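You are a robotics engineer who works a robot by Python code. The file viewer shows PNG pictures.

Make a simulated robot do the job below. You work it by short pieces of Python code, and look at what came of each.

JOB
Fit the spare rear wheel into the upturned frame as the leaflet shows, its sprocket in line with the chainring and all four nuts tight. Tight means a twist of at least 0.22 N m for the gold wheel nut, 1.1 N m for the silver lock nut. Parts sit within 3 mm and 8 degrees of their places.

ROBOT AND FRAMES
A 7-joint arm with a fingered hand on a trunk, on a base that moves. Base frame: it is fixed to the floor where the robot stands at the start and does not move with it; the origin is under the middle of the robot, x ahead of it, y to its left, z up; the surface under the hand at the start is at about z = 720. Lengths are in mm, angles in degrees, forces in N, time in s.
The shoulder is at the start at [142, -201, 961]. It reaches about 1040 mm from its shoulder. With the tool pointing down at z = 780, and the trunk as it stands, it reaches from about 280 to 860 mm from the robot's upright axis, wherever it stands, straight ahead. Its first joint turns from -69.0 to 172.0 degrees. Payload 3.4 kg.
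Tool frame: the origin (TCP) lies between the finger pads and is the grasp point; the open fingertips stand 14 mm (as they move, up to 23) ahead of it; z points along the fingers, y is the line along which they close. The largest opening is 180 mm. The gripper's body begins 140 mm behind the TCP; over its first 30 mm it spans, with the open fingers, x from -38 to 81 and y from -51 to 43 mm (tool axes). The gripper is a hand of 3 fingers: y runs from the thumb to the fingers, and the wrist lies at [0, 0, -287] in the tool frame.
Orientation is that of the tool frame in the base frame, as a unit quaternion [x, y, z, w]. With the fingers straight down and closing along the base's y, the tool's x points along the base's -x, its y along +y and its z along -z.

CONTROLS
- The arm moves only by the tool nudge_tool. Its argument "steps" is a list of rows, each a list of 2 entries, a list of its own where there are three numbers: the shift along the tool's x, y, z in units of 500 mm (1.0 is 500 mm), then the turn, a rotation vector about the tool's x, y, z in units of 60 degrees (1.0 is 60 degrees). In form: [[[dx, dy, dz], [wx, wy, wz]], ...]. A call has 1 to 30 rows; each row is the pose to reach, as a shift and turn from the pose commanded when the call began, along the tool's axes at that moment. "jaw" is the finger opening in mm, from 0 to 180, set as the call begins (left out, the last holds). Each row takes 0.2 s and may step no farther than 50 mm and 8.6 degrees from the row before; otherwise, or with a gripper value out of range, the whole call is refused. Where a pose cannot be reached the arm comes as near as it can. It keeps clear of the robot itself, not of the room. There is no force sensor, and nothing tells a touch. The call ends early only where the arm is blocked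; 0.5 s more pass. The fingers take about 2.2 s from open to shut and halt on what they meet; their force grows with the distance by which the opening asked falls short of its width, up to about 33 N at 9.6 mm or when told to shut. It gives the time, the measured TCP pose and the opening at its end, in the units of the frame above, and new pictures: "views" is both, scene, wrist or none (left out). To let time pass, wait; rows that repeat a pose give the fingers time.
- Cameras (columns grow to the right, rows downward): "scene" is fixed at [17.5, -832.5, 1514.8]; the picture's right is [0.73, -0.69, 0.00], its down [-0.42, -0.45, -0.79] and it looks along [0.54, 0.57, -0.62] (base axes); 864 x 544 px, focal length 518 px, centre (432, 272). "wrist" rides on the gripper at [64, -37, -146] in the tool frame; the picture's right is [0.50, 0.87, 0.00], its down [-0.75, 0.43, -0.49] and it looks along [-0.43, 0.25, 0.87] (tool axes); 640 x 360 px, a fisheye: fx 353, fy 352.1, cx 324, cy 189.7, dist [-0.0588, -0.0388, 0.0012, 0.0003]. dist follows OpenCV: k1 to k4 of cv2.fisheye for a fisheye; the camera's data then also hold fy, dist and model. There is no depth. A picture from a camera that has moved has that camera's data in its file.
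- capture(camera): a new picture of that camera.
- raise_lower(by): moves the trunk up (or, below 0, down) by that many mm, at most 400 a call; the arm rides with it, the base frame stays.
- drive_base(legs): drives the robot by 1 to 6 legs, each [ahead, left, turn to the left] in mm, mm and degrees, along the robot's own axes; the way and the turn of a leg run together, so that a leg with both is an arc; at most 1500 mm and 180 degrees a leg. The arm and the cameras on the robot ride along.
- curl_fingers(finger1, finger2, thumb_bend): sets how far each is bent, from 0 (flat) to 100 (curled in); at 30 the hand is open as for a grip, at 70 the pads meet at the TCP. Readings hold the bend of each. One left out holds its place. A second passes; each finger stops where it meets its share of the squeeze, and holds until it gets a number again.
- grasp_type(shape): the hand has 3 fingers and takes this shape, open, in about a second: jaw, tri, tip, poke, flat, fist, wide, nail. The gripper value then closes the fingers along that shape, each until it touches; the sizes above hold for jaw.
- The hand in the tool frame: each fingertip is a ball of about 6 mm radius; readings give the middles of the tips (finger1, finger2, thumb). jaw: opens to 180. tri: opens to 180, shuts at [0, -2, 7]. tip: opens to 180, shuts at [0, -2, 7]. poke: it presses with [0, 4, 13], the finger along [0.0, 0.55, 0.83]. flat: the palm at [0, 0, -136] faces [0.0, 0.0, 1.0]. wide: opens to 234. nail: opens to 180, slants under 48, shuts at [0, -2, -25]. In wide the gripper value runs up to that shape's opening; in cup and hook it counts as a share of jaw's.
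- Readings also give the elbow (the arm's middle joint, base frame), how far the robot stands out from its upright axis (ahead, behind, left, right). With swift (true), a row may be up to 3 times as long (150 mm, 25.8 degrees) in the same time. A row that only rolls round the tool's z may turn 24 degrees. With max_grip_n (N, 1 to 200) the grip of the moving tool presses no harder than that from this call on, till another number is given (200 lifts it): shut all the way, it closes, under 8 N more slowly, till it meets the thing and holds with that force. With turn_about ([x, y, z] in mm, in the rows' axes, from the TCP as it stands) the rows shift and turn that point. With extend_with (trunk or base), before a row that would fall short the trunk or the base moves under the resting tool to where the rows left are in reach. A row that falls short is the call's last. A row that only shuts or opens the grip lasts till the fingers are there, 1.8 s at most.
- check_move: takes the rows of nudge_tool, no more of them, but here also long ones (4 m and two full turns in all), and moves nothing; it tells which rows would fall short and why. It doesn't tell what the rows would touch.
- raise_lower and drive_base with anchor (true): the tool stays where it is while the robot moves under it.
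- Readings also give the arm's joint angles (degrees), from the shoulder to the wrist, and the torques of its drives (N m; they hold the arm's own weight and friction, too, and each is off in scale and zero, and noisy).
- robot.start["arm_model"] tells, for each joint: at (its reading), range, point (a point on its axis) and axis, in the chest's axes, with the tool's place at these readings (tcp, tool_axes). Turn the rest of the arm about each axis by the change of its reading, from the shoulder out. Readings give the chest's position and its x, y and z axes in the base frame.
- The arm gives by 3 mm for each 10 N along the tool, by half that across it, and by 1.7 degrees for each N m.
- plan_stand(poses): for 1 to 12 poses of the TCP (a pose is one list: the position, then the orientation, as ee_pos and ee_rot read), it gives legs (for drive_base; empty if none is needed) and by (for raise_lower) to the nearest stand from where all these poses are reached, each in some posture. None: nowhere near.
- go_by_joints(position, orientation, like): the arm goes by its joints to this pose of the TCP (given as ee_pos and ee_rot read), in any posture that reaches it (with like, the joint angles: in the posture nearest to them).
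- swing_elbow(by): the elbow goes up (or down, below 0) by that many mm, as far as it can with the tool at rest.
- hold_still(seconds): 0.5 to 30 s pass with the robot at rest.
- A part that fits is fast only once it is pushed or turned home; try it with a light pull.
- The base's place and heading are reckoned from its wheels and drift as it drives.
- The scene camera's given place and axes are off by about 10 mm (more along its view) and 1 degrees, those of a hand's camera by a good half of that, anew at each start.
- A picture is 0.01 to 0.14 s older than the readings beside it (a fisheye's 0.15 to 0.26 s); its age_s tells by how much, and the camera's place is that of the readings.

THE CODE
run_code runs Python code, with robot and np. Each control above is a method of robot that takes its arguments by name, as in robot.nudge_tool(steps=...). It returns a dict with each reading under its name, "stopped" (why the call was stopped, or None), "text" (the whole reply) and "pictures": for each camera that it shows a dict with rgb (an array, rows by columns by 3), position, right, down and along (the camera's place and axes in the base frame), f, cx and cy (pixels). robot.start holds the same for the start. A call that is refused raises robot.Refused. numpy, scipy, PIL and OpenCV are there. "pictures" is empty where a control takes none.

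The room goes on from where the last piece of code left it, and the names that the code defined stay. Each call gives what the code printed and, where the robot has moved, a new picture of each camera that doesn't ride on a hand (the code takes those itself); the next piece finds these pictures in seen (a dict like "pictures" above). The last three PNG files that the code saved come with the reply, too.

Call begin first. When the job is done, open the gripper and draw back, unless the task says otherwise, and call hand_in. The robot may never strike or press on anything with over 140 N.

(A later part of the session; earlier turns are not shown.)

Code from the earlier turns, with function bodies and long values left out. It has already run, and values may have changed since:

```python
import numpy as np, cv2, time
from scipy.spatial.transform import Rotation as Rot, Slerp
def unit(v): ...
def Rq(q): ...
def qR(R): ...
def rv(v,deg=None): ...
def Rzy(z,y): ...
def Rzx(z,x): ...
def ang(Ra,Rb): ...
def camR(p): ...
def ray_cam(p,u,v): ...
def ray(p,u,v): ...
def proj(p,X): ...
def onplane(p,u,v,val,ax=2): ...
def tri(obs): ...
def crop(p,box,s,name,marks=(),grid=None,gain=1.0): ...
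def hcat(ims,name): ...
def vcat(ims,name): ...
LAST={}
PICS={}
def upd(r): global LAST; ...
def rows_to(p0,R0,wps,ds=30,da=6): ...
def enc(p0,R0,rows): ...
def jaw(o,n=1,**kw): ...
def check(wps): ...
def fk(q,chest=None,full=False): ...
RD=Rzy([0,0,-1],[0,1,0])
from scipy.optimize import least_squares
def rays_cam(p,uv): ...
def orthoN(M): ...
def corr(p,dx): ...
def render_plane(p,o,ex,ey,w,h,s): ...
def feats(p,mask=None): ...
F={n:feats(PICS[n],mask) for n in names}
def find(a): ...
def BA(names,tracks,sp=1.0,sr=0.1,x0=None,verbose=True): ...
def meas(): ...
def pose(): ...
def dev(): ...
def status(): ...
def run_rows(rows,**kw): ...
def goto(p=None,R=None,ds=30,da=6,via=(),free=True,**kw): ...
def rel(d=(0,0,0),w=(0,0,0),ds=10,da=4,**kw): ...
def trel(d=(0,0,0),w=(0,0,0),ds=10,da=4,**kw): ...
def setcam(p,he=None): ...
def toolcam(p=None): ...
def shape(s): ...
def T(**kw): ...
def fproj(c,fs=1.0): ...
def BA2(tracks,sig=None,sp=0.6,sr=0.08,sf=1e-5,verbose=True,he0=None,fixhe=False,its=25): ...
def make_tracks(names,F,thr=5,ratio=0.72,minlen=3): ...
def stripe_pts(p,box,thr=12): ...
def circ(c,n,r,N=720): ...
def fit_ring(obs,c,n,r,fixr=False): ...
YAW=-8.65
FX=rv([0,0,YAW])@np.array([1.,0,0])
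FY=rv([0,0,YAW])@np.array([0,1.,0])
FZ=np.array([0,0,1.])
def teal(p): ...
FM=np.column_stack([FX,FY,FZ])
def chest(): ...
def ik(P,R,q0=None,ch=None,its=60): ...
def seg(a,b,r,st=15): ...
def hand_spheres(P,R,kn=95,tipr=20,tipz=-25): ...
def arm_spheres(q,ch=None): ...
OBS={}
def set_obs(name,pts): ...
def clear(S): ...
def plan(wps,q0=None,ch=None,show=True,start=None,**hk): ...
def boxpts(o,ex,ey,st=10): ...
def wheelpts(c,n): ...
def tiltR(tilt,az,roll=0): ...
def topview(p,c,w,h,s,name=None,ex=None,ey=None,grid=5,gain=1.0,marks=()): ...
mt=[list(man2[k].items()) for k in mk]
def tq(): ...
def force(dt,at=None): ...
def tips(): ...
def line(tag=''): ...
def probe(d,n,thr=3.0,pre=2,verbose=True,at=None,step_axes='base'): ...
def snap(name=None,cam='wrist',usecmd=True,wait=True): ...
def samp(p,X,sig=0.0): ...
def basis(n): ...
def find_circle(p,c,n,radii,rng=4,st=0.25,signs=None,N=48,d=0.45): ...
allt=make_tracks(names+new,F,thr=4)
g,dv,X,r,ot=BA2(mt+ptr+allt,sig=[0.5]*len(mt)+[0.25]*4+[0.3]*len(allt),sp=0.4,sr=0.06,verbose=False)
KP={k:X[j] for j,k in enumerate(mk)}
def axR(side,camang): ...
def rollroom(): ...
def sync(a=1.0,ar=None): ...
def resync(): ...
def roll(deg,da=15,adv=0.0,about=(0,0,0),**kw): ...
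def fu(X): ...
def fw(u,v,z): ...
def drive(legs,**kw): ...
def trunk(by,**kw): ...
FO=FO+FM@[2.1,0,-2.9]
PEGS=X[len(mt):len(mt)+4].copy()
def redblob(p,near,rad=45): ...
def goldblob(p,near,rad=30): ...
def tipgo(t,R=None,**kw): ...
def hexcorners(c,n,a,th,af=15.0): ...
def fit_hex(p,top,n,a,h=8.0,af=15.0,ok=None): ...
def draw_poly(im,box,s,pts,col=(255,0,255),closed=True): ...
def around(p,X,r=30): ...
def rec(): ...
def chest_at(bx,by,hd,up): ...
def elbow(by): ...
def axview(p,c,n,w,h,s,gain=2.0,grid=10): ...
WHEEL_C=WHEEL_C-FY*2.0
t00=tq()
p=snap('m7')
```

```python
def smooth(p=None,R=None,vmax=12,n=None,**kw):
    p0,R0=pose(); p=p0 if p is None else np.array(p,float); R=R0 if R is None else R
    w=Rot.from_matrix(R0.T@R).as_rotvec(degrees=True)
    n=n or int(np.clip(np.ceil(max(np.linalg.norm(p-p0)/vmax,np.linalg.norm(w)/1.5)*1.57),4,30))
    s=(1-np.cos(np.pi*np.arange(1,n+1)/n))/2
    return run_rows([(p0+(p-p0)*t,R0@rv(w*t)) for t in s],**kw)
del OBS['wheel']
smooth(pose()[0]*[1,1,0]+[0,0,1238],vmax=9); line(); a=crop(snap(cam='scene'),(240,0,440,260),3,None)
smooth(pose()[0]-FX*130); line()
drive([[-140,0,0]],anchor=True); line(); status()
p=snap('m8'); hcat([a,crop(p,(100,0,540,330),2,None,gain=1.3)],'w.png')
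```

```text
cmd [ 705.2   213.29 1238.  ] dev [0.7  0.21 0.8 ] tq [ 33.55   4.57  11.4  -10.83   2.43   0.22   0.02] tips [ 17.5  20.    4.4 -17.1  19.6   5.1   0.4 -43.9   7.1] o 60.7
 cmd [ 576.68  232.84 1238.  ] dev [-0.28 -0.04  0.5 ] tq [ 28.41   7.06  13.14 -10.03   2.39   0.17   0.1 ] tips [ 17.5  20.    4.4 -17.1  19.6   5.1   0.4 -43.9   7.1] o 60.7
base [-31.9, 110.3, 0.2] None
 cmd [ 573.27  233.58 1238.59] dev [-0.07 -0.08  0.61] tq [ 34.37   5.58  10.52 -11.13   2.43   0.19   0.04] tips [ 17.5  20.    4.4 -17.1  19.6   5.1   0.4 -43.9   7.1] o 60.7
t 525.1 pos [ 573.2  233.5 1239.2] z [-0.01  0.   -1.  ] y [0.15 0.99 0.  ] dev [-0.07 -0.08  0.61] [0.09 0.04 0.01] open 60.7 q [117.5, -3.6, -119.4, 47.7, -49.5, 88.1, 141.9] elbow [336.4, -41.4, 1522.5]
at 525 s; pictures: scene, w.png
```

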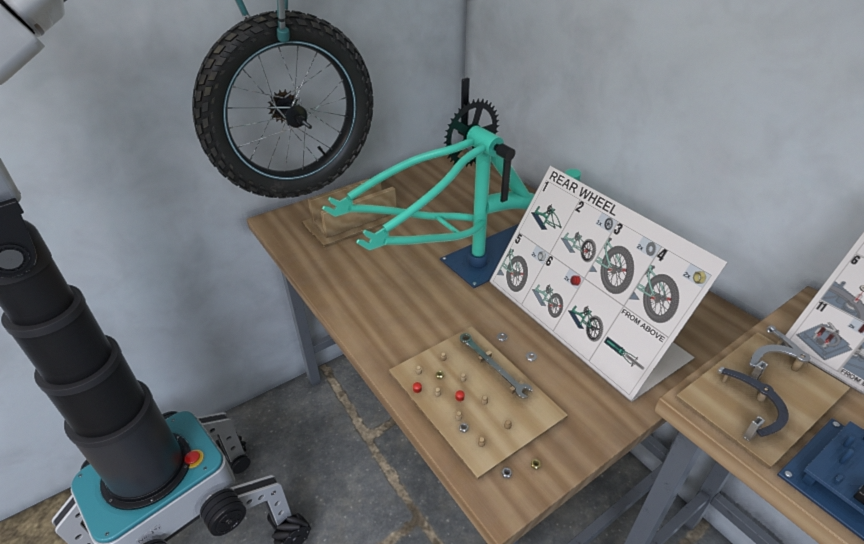

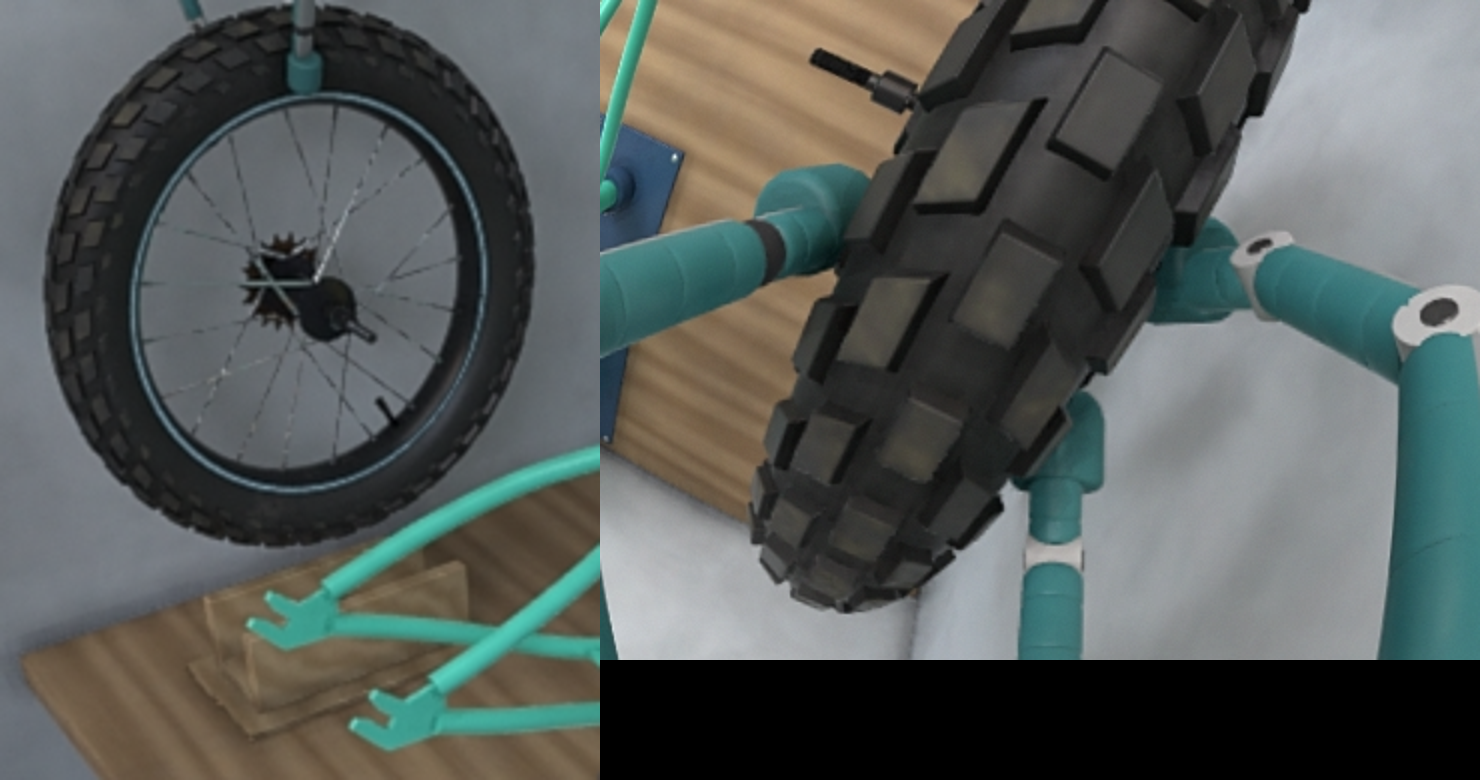

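```python
WH=np.array([0,-12.0,173.0])   # wheel centre in the tool frame, first guess
def wheel_clear(P,R):
    c=P+R@WH; return round(OBS['frame'].query(wheelpts(c,R[:,1]))[0].min())
Rw=rv([0,0,YAW])@RD
P1=np.array([440,130,1400.]); plan([(P1,Rw)]); print(wheel_clear(P1,Rw))
smooth(P1,Rw,vmax=14); line()
drive([[-110,-50,0]],anchor=True); line(); status()
P2=fw(-100,12,430); plan([(P2,Rw)]); print([wheel_clear(pose()[0]+(P2-pose()[0])*t,Rw) for t in np.linspace(0,1,8)], check([(P2,Rw)]))
P3=fw(-100,12,173+70); print([wheel_clear(P2+(P3-P2)*t,Rw) for t in np.linspace(0,1,8)]); plan([(P2,Rw),(P3,Rw),(fw(0,12,173),Rw)])
```

```text
ikerr 0.0 q [ 137.   17. -113.   76.  -46.   96.  151.] {'palm': (124, 'wall'), 'cam': (189, 'wall'), 'fing': (113, 'wall'), 'upper': (430, 'wall'), 'elbow': (406, 'wall'), 'fore': (122, 'wall'), 'wrist': (94, 'wall')}
144
 cmd [ 440.  130. 1400.] dev [-0.6 -0.5  0.2] tq [ 26.83   3.45  11.96 -11.65   2.44   0.18  -0.01] tips [ 16.5  18.5   4.8 -17.1  19.6   5.1   0.4 -43.9   7.1] o 60.2
base [-142.6, 59.3, 0.2] None
 cmd [ 439.01  130.93 1400.86] dev [0.19 0.07 0.24] tq [ 31.79   6.19   9.02 -11.22   2.28   0.08   0.03] tips [ 16.5  18.5   4.8 -16.3  19.5   4.9   0.4 -43.9   7.1] o 60.4
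t 535.1 pos [ 439.2  131.  1401.1] z [ 0.  0. -1.] y [0.15 0.99 0.  ] dev [0.19 0.07 0.24] [ 0.06 -0.03  0.05] open 60.4 q [128.2, -0.3, -115.2, 41.2, -47.3, 103.7, 136.7] elbow [189.7, -110.5, 1586.4]
ikerr 0.0 q [ 137.   34. -116.   76.  -54.  102.  135.] {'palm': (264, 'wall'), 'cam': (328, 'wall'), 'fing': (252, 'wall'), 'upper': (540, 'wall'), 'elbow': (519, 'wall'), 'fore': (262, 'wall'), 'wrist': (229, 'wall')}
[145, 115, 86, 60, 40, 33, 44, 65] every row is in reach
fingertips at the last pose, as now bent (base frame): [[360.0, -77.0, 1394.0], [394.0, -83.0, 1394.0], [367.0, -142.0, 1392.0]]
[65, 51, 42, 36, 33, 33, 33, 33]
ikerr 0.0 q [ 115.   34. -123.   74.  -65.   79.  131.] {'palm': (264, 'wall'), 'cam': (285, 'frame'), 'fing': (158, 'frame'), 'upper': (510, 'frame'), 'elbow': (477, 'frame'), 'fore': (262, 'wall'), 'wrist': (229, 'wall')}
at 535 s; pictures: scene
```

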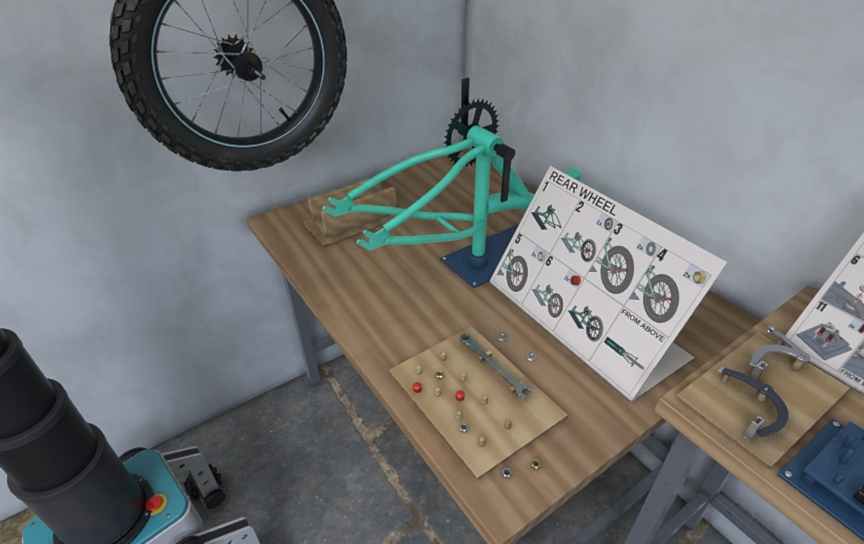

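```python
smooth(P2,Rw,vmax=14); line(); p0_=snap('n0')
smooth(P3,Rw,vmax=12); line(); p=snap('n1'); q=snap('Sn1',cam='scene')
crop(p,(0,0,640,360),2,'w.png',gain=1.3); crop(p0_,(0,0,640,360),2,'w2.png',gain=1.3)
```

```text
cmd [ 373.52  -98.21 1399.6 ] dev [-0.62 -2.39 -2.  ] tq [27.44 -4.57 13.42 -8.96  2.35  0.09  0.04] tips [ 15.7  18.9   5.4 -16.3  19.5   4.9   0.4 -43.9   7.1] o 60.1
 cmd [ 373.52  -98.21 1212.6 ] dev [ 0.28 -0.19 -0.5 ] tq [27.76 -3.47 14.93 -7.23  2.17  0.13  0.11] tips [ 15.7  18.9   5.4 -16.3  19.5   4.9   0.4 -43.9   7.1] o 60.4
at 547 s; pictures: scene, w.png, w2.png
```

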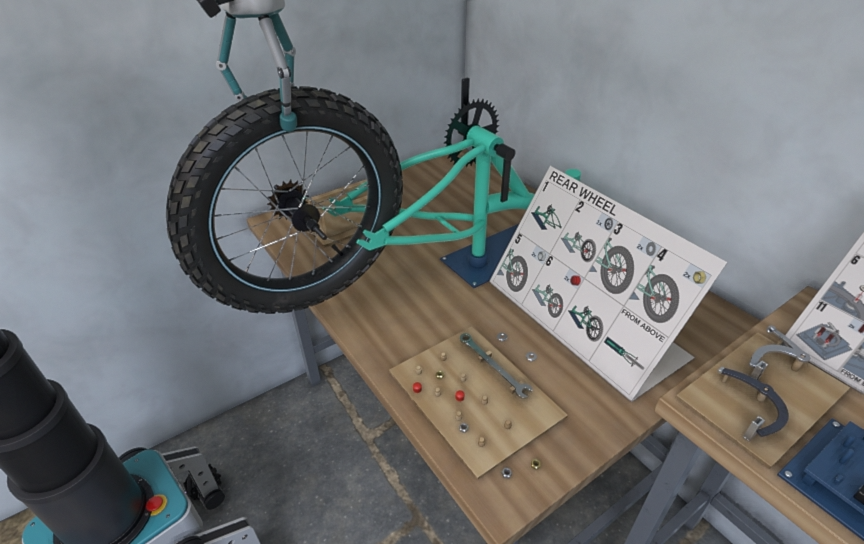

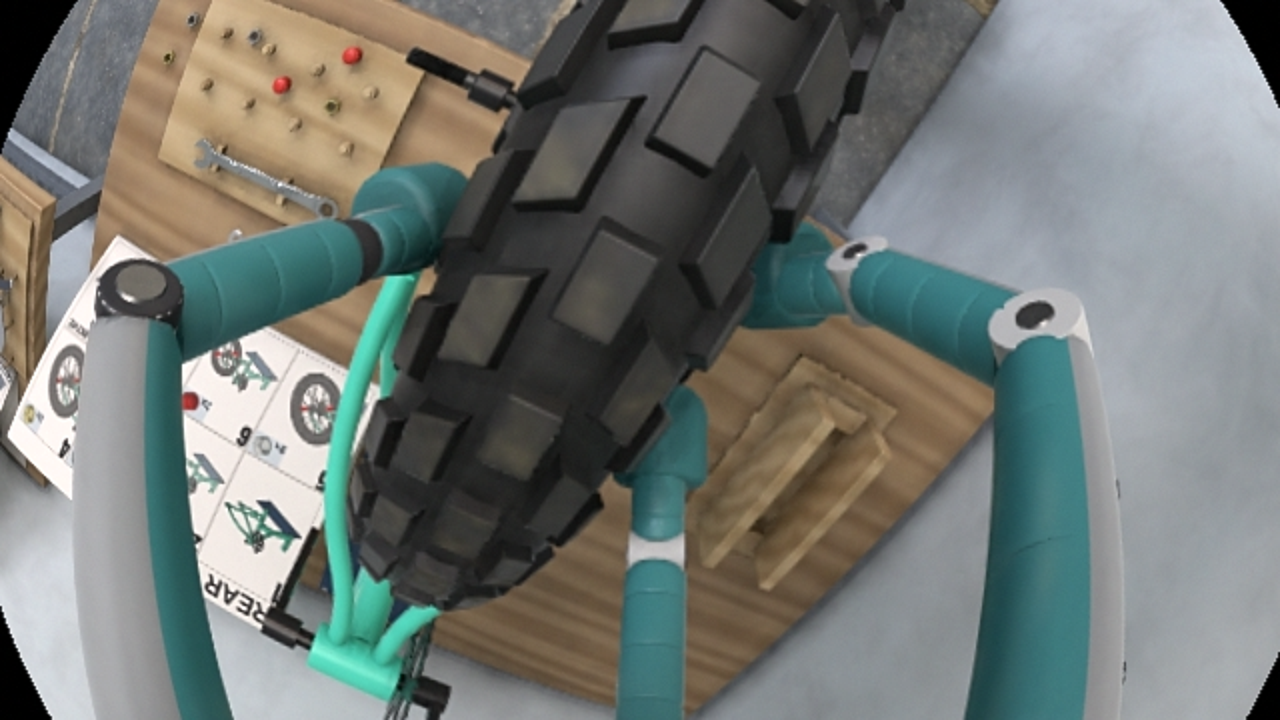

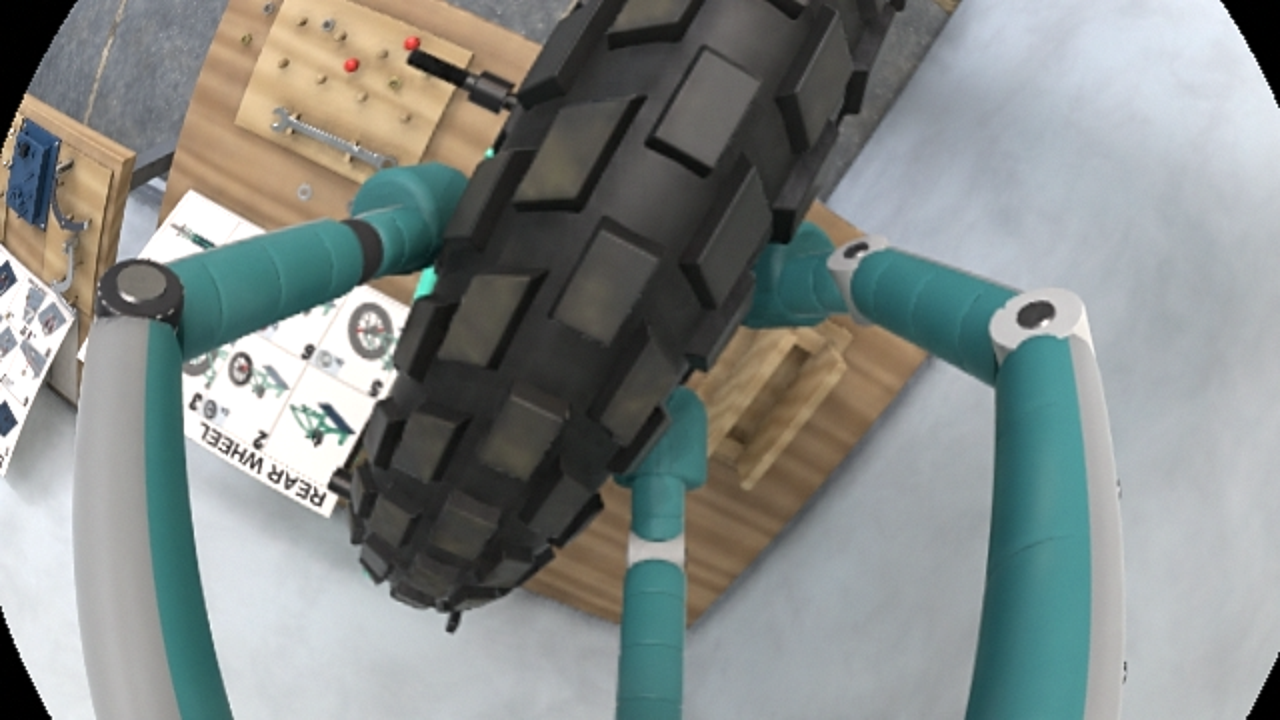

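```python
XL=X[len(mt)+4:]; assert len(XL)==len(allt)
DBX=[];DBD=[]
look={n:{tuple(np.round(u,2)):i for i,u in enumerate(F[n][0])} for n in F}
for j,t in enumerate(allt):
    if len(t)<4: continue
    for nme,uv in t:
        DBX.append(XL[j]); DBD.append(F[nme][1][look[nme][tuple(uv)]])
DBX=np.array(DBX); DBD=np.array(DBD,np.float32); print(len(DBX))
def moved(p,x):
    """camera in the start frame, given the drift x=(dx,dy,dz,rx,ry,rz) about FO"""
    q=dict(p); Rd=rv(x[3:]); q['position']=FO+Rd@(p['position']-FO)+x[:3]; q['right'],q['down'],q['along']=(Rd@camR(p)).T
    if 'P' in p: q['P']=FO+Rd@(p['P']-FO)+x[:3]; q['R']=Rd@p['R']
    return q
def localize(p,x0=None,verbose=True):
    uv,de=feats(p); ms=cv2.BFMatcher().knnMatch(de,DBD,k=6); A=[];B=[]
    x=np.zeros(6) if x0 is None else np.array(x0,float); pr=proj(moved(p,x),DBX)
    for m in ms:
        for k in m[:3]:
            if k.distance<260 and np.linalg.norm(pr[k.trainIdx]-uv[k.queryIdx])<14: A.append(uv[k.queryIdx]); B.append(DBX[k.trainIdx]); break
    A=np.array(A);B=np.array(B)
    for fs in (8,3,1.5):
        x=least_squares(lambda x:np.concatenate([((proj(moved(p,x),B)-A)/0.35).ravel(),x/[15,15,.7,.1,.1,1]]),x,loss='cauchy',f_scale=fs).x
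    e=np.linalg.norm(proj(moved(p,x),B)-A,axis=1)
    if verbose: print('drift',x,'n',len(A),(e<0.8).sum(),np.median(e))
    return x
xd=localize(PICS['n1']); xd0=localize(PICS['n0'])
pm=moved(PICS['n1'],xd); print([(find_circle(pm,pg,FZ,[4.0],rng=4,signs=[1])[0]-pg).round(1) for pg in PEGS])
sp=stripe_pts(q,(200,115,380,290)); c,n_,r,e=fit_ring([(q,sp)],fw(-100,-21,70),FY,154.6,fixr=True); print(fu(c),n_@FM,e,len(sp))
print('axle in scene',)
hcat([crop(q,(260,170,400,270),7,None,gain=1.6,grid=10,marks=proj(q,[c+n_*(19+t) for t in (-104.7,-68.5,0,68.5,104.7)])),crop(PICS['n1'],(195,10,275,70),10,None,gain=1.6,grid=10)],'c1.png')
```

```text
4278
drift [ 2.79 -0.95  0.01 -0.03  0.06  0.07] n 155 105 0.39823667169253313
drift [ 2.8   0.82  0.16 -0.04 -0.    0.04] n 149 108 0.3703684186429886
[array([-0.8, -1. ,  0. ]), array([-4.,  2.,  0.]), array([-0.7,  0.1,  0. ]), array([-2.1,  1. ,  0. ])]
[-95.43 -20.25  65.42] [-0.01  1.   -0.  ] 0.7141180994702958 1360
axle in scene
at 547 s; pictures: c1.png
```

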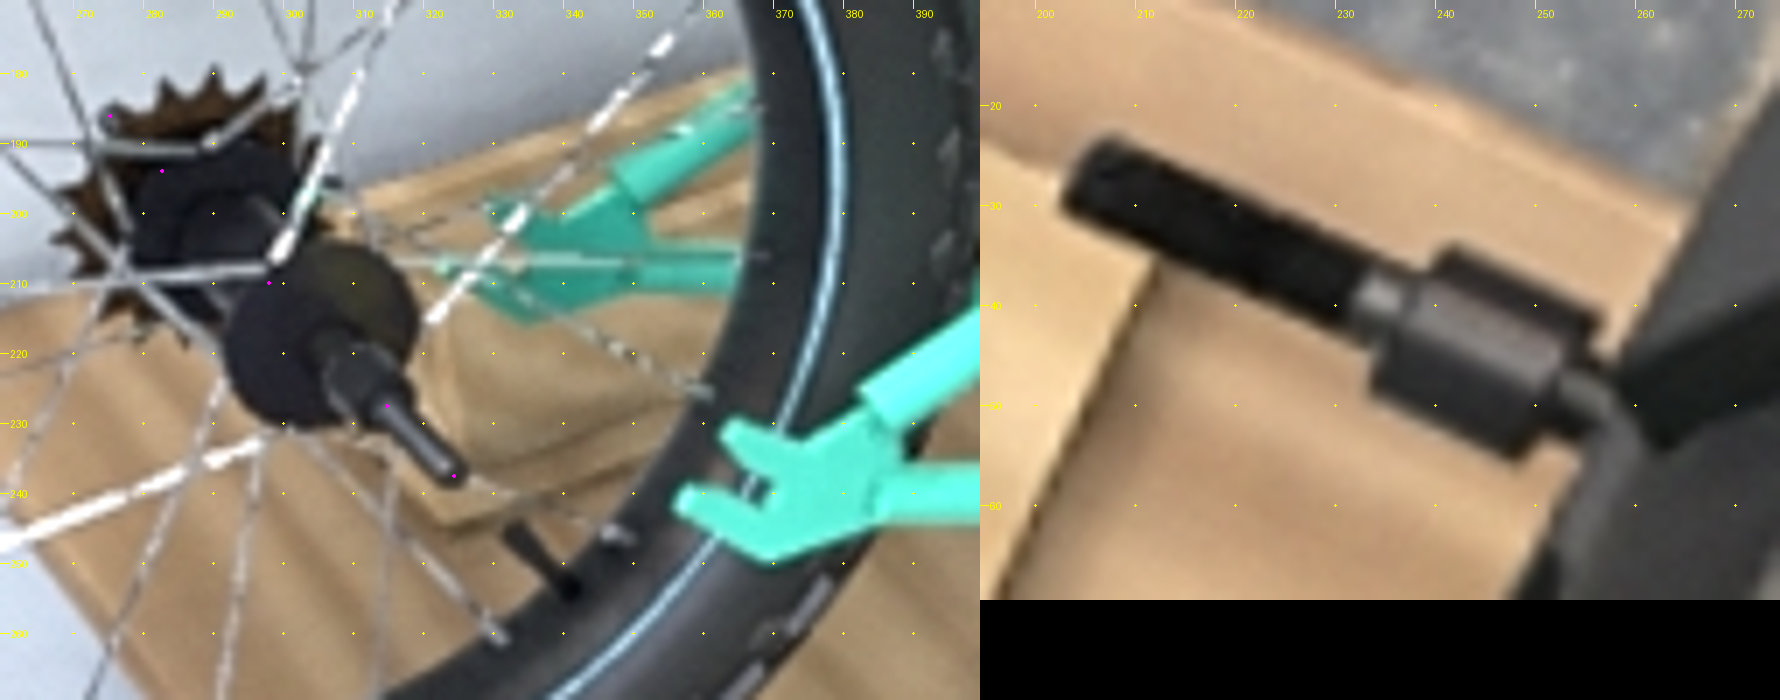

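```python
print(n_@FM*100)
A,e=tri([(pm,205.9,26.9),(q,324,237.5)]); print(fu(A),e)
B=onplane(pm,237.7,40.8,A[2]); print(fu(B))
cen=c+n_*19; print(fu(cen))
cur=np.array([-95.5,-1.0,65.0])
smooth(pose()[0]+FM@(np.array([-42,0,42])-cur),vmax=7); line()
p=snap('n2'); q=snap('Sn2',cam='scene'); xd=localize(p,xd)
sp=stripe_pts(q,(220,115,420,300)); c,n_,r,e=fit_ring([(q,sp)],fw(-42,-19,42),FY,154.6,fixr=True); print(fu(c+n_*19),n_@FM*100,e,len(sp))
hcat([crop(q,(290,180,400,270),8,None,gain=1.6,grid=10,marks=proj(q,[c+n_*(19+t) for t in (-104.7,-68.5,0,68.5,104.7)])),crop(p,(190,10,290,110),9,None,gain=1.3,grid=10)],'c1.png')
```

```text
[ -0.56 100.    -0.18]
[ -95.76 -106.37   66.04] [0.1, 0.1]
[-96.31 -71.29  66.04]
[-95.54  -1.25  65.38]
 cmd [ 426.56 -105.27 1189.6 ] dev [ 0.84 -0.93  0.  ] tq [30.42 -3.5  15.07 -7.45  2.26  0.07  0.02] tips [ 15.7  18.9   5.4 -16.3  19.5   4.9   0.4 -43.9   7.1] o 60.5
drift [ 2.8  -0.31  0.19 -0.    0.03  0.1 ] n 145 101 0.45518709009179764
[-42.28  -0.44  43.76] [ -0.69 100.    -0.21] 0.6441538896467769 1157
at 551 s; pictures: scene, c1.png
```

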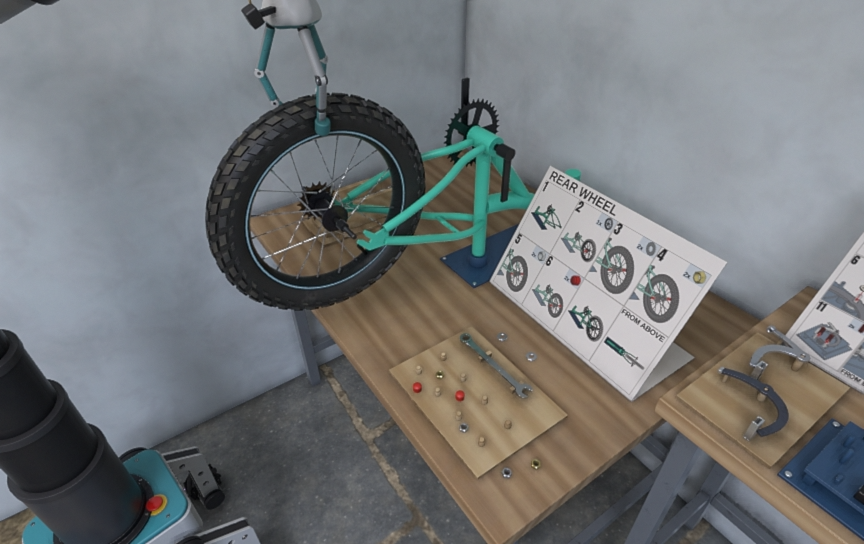

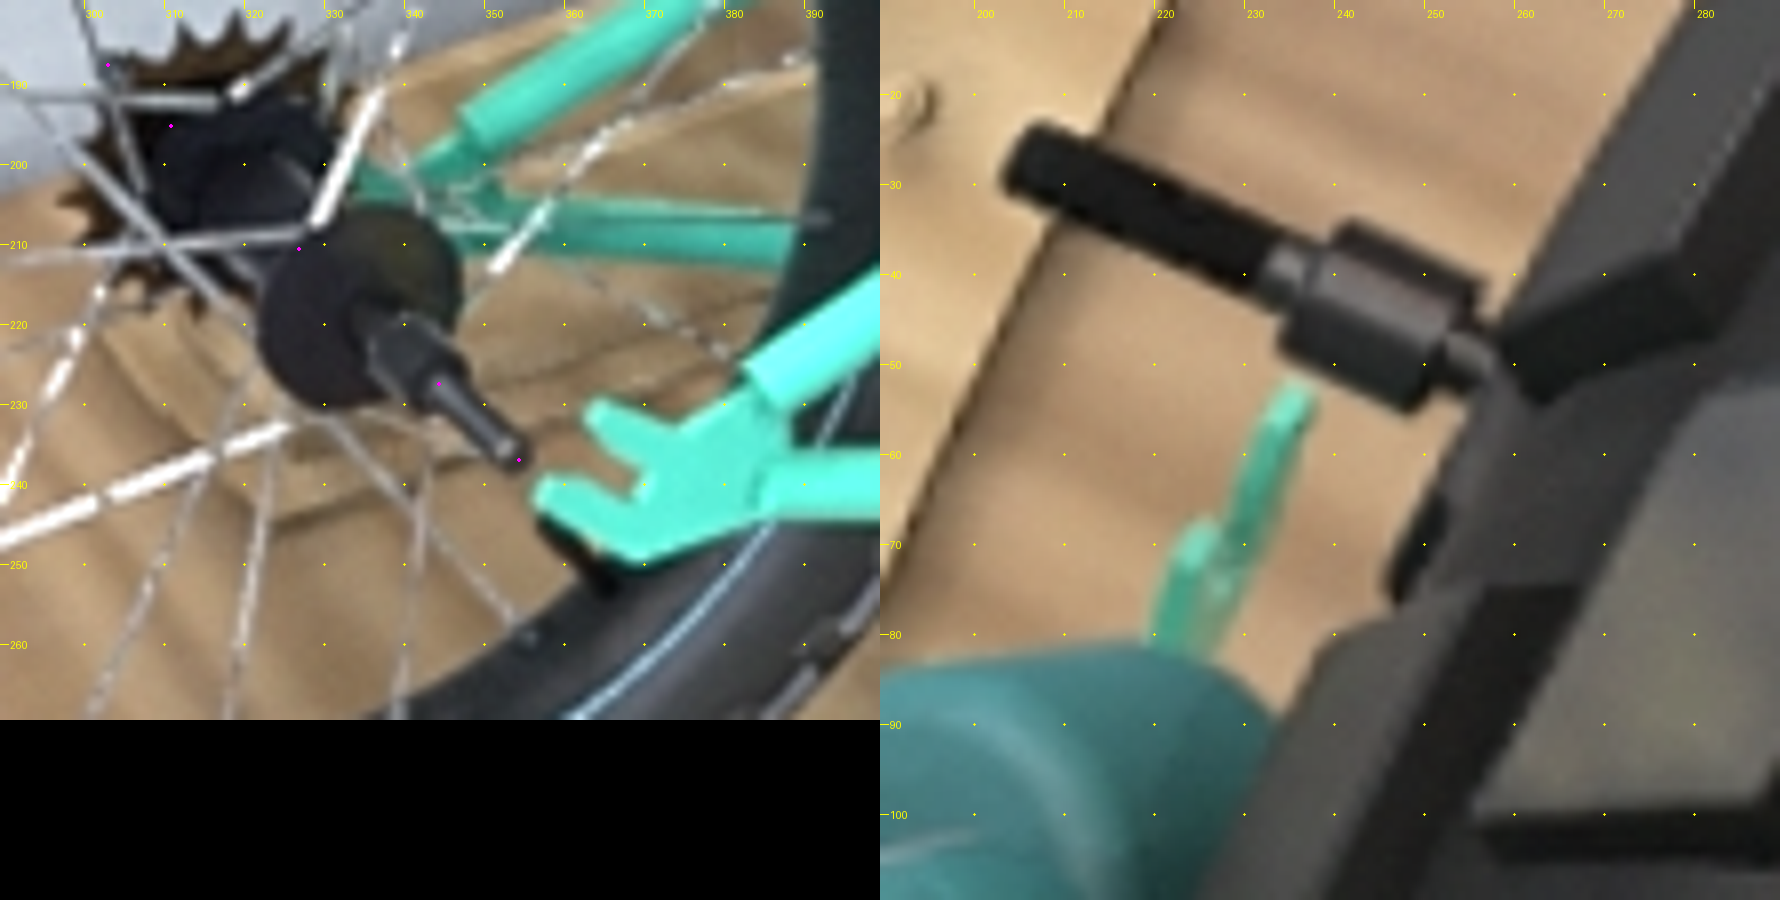

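```python
pm=moved(p,xd)
for k in ('Rlo','Rup','Llo','Lup'): print(k,fu(KP[k]))
print(fu(onplane(pm,235.3,54.7,KP['Rlo'][2])),fu(onplane(pm,224.3,70,KP['Rup'][2])))
def strip(pm,z,u,h=26):
    return topview(pm,fw(u,-75,z),80,h,14,ex=FY,ey=FX,grid=5,gain=1.5)
vcat([strip(pm,43,-42),strip(pm,8.3,-21,16),strip(pm,24,-6,16)],'c1.png')
```

```text
Rlo [-21.77 -71.03   8.27]
Rup [ -6.37 -71.22  23.93]
Llo [-21.49  70.97   8.14]
Lup [-6.49 70.69 24.04]
[-21.88 -70.58   8.27] [ -6.24 -71.35  23.93]
at 551 s; pictures: c1.png
```

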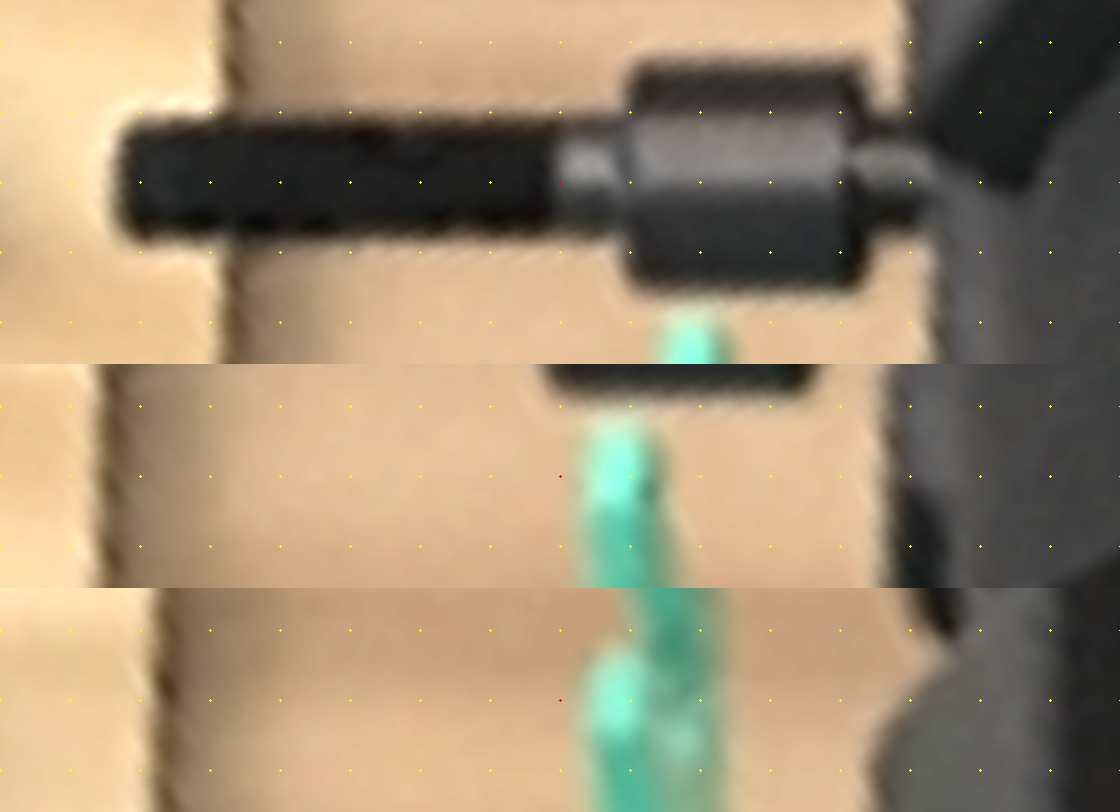

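```python
cur=np.array([-42.3,-2.4,43.3]); smooth(pose()[0]+FM@(np.array([-19,0,19])-cur),vmax=4); line(); tA=tq()
def wheelview(z,u,name=None):
    global xd
    p=snap(name); q=snap(cam='scene'); xd=localize(p,xd,False); pm=moved(p,xd)
    sp=stripe_pts(q,(220,115,430,310)); c,n_,r,e=fit_ring([(q,sp)],fw(u,-19,z),FY,154.6,fixr=True); print('wheel',fu(c+n_*19),n_@FM*100,round(e,2))
    a=topview(pm,fw(u,-75,z),80,44,12,ex=FY,ey=FX,grid=5,gain=1.5); b=crop(q,(315,190,400,265),7,None,gain=1.6)
    return hcat([a,b],None)
wheelview(19,-19,'n3').save('c1.png')
```

```text
cmd [ 449.96 -106.4  1165.3 ] dev [ 2.14 -0.5  -1.6 ] tq [32.02 -3.68 15.27 -7.13  2.17  0.05  0.05] tips [ 15.7  18.9   5.4 -15.9  18.9   5.2   0.4 -43.9   7.1] o 60.5
wheel [-18.59   2.42  19.03] [ -0.71 100.    -0.24] 0.62
at 554 s; pictures: scene, c1.png
```

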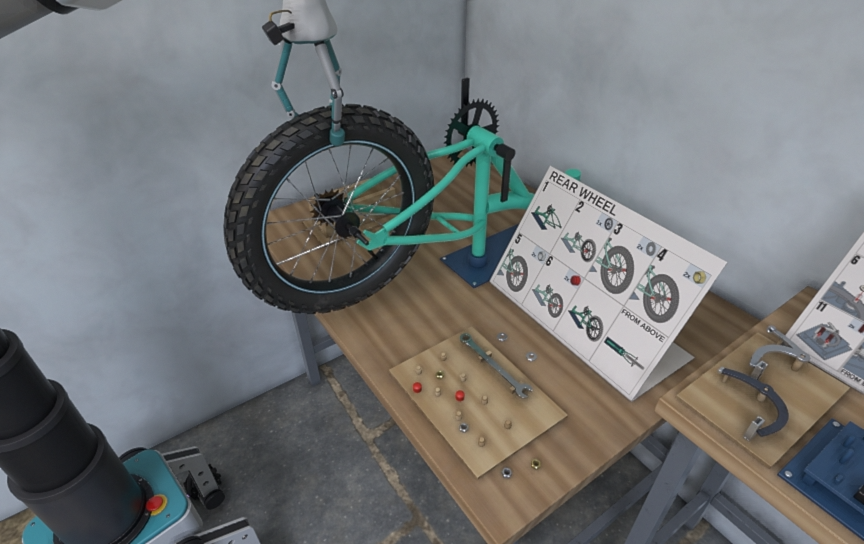

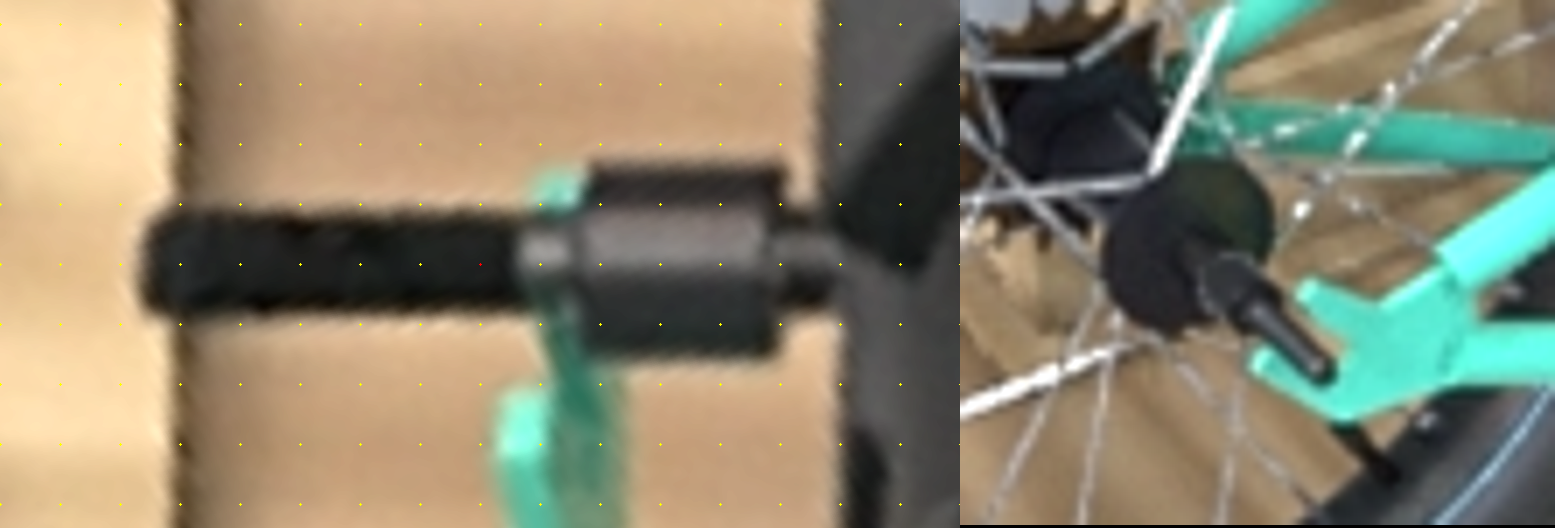

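```python
SD=unit(FX-FZ)
rel(-FY*1.0); base=[]
for i in range(7):
    rel(SD*3,ds=1.5); 
    if i==0: tA=tq()
    f=force(tq()-tA); print(round(26.9-3*(i+1),1),f@FM,dev()[0]@FM,tips().ravel())
    if np.linalg.norm(f)>6: break
s=(26.9-3*(i+1))/2**.5
wheelview(s,-s,'n4').save('c1.png')
```

```text
23.9 [0. 0. 0.] [ 0.87  0.24 -1.88] [ 15.7  18.9   5.4 -15.9  18.9   5.2   0.4 -43.9   7.1]
20.9 [ 0.02  0.35 -0.47] [1.63 0.58 0.14] [ 15.7  18.9   5.4 -15.9  18.9   5.2   0.4 -43.9   7.1]
17.9 [ 0.11  0.26 -1.25] [-0.08 -0.77 -0.74] [ 15.7  18.9   5.4 -15.9  18.9   5.2   0.4 -43.9   7.1]
14.9 [-0.35 -0.06  0.42] [ 0.6  -0.55  0.59] [ 15.7  18.9   5.4 -15.9  18.9   5.2   0.4 -43.9   7.1]
11.9 [-0.65 -1.05  2.44] [-0.71 -1.24  1.61] [ 16.1  18.1   4.  -15.9  18.9   5.2   0.1 -44.8   6.3]
8.9 [-0.65 -1.99  7.98] [ 0.59 -0.51  3.03] [ 14.7  16.8   2.8 -15.9  18.3   3.3   0.1 -44.8   6.3]
wheel [-11.4    0.52  11.4 ] [ -0.92 100.     0.18] 0.62
at 560 s; pictures: scene, c1.png
```

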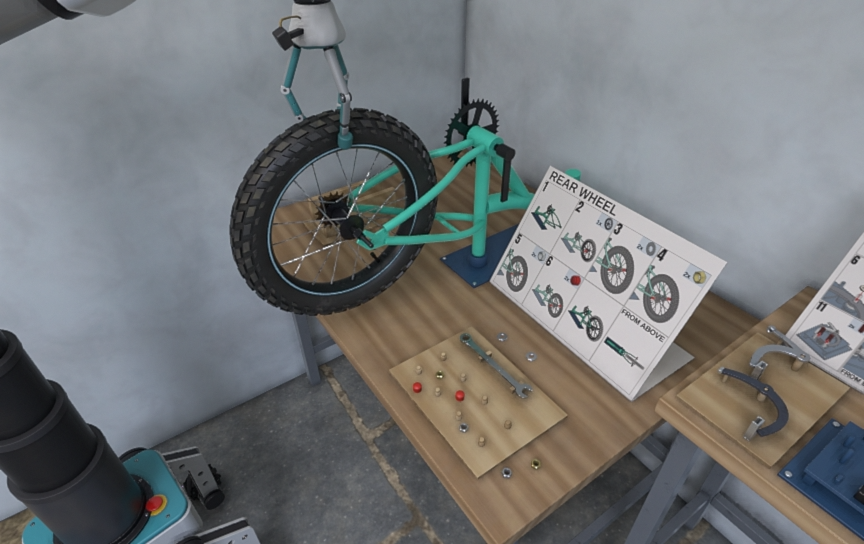

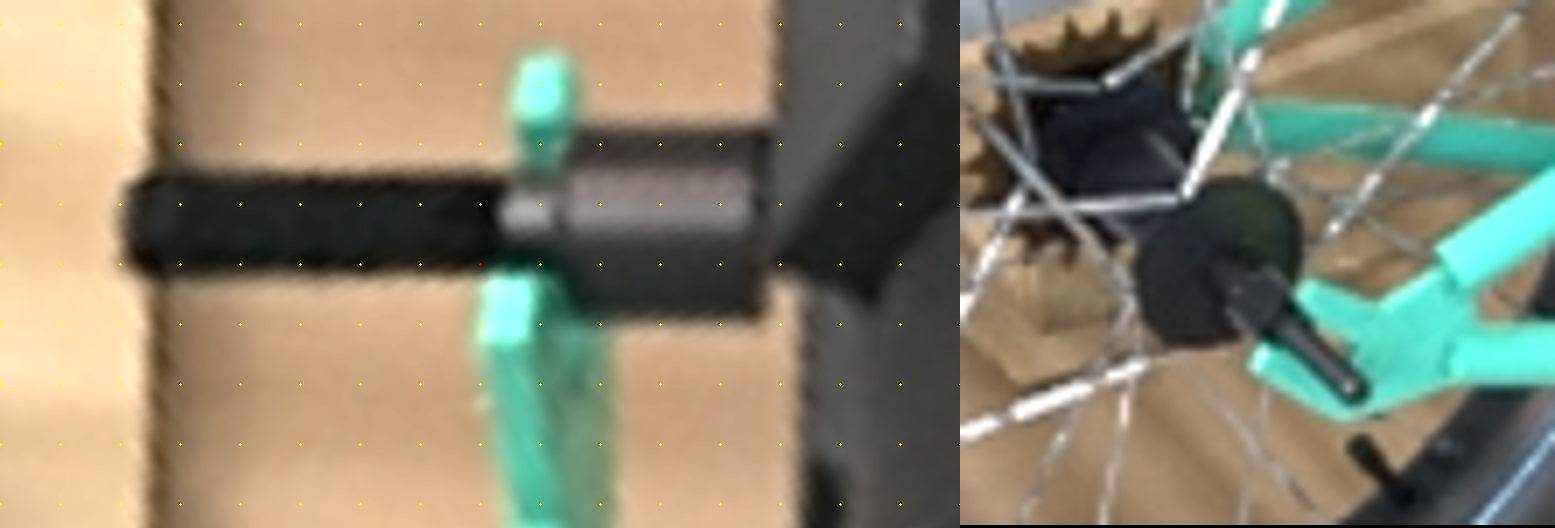

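```python
rel(-SD*11,ds=2); rel(-FY*0.9); print(force(tq()-tA)@FM)
wheelview(14,-14,'n5').save('c0.png')
s0=19.9
for i in range(7):
    rel(SD*2.5,ds=1.3); s0-=2.5
    f=force(tq()-tA); print(round(s0,1),f@FM,dev()[0]@FM,tips().ravel())
    if np.linalg.norm(f)>6: break
s=max(s0,0)/2**.5
wheelview(s+3,-s-3,'n6').save('c1.png')
```

```text
[ 0.11  0.3  -0.77]
wheel [-14.39   0.64  14.7 ] [ -0.65 100.     0.06] 0.64
17.4 [ 0.19  0.73 -1.86] [ 0.69 -0.61  0.62] [ 15.2  18.4   4.5 -16.1  19.    5.4   0.1 -44.8   6.3]
14.9 [-0.05  0.7  -1.95] [ 0.39 -0.29  0.69] [ 15.2  18.4   4.5 -16.1  19.    5.4   0.1 -44.8   6.3]
12.4 [-0.04  0.34  2.06] [-0.7  -0.79  2.85] [ 15.2  18.4   4.5 -16.1  19.    5.4   0.1 -44.8   6.3]
9.9 [-0.94 -0.62  5.16] [-0.39 -0.48  3.22] [ 15.2  18.4   4.5 -16.1  19.    5.4   0.1 -44.8   6.3]
7.4 [-0.5   0.68  5.97] [ 0.23 -0.21  3.29] [ 15.2  18.4   4.5 -16.1  19.    5.4   0.1 -44.8   6.3]
wheel [-8.85  0.84 10.09] [ -0.47 100.    -0.01] 0.6
at 568 s; pictures: scene, c0.png, c1.png
```

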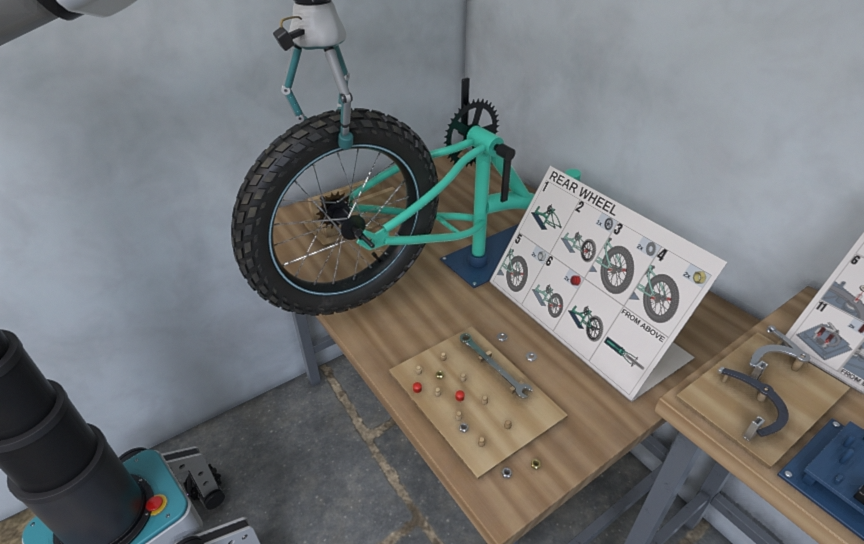

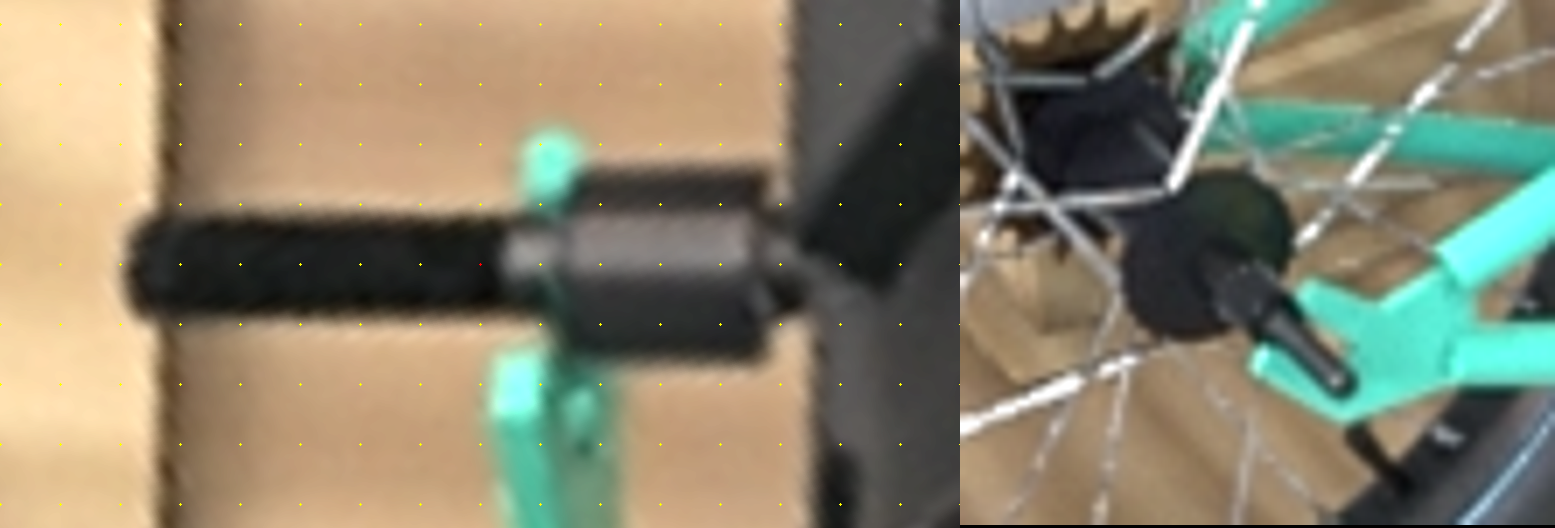

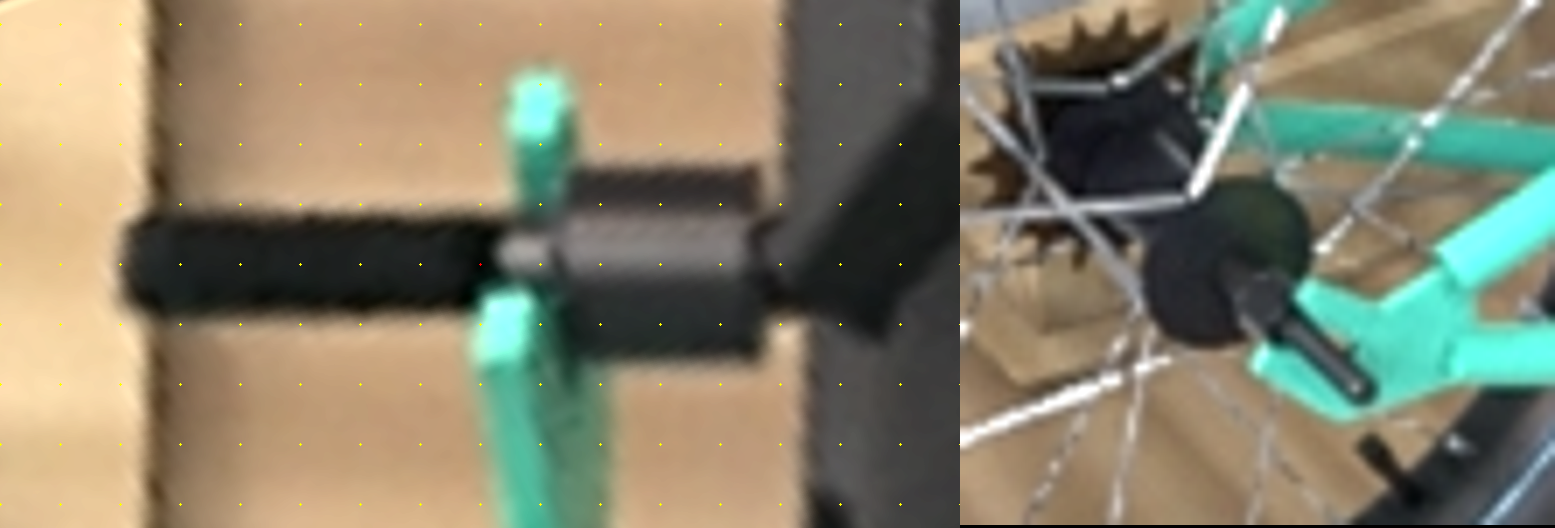

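```python
for i in range(4):
    rel(SD*2+FX*0.6,ds=1.3); s0-=2.4
    f=force(tq()-tA); print(round(s0,1),f@FM,dev()[0]@FM,tips().ravel())
    if np.linalg.norm(f)>14: break
wheelview(4,-4,'n7').save('c1.png')
```

```text
5.0 [-1.01  0.23 10.7 ] [ 0.03 -1.46  4.8 ] [ 15.2  18.4   4.5 -16.1  19.    5.4   0.1 -44.8   6.3]
2.6 [-0.87  0.66 12.83] [0.03 0.57 5.62] [ 13.6  16.2   4.  -16.3  19.    4.6  -0.2 -44.6   7.7]
0.2 [-0.87  1.13 15.74] [-0.22 -1.08  5.53] [ 14.4  17.    3.7 -16.3  19.    4.6   0.  -44.8   6.5]
wheel [-8.78  0.97 10.01] [ -0.5  100.     0.01] 0.58
at 571 s; pictures: scene, c1.png
```

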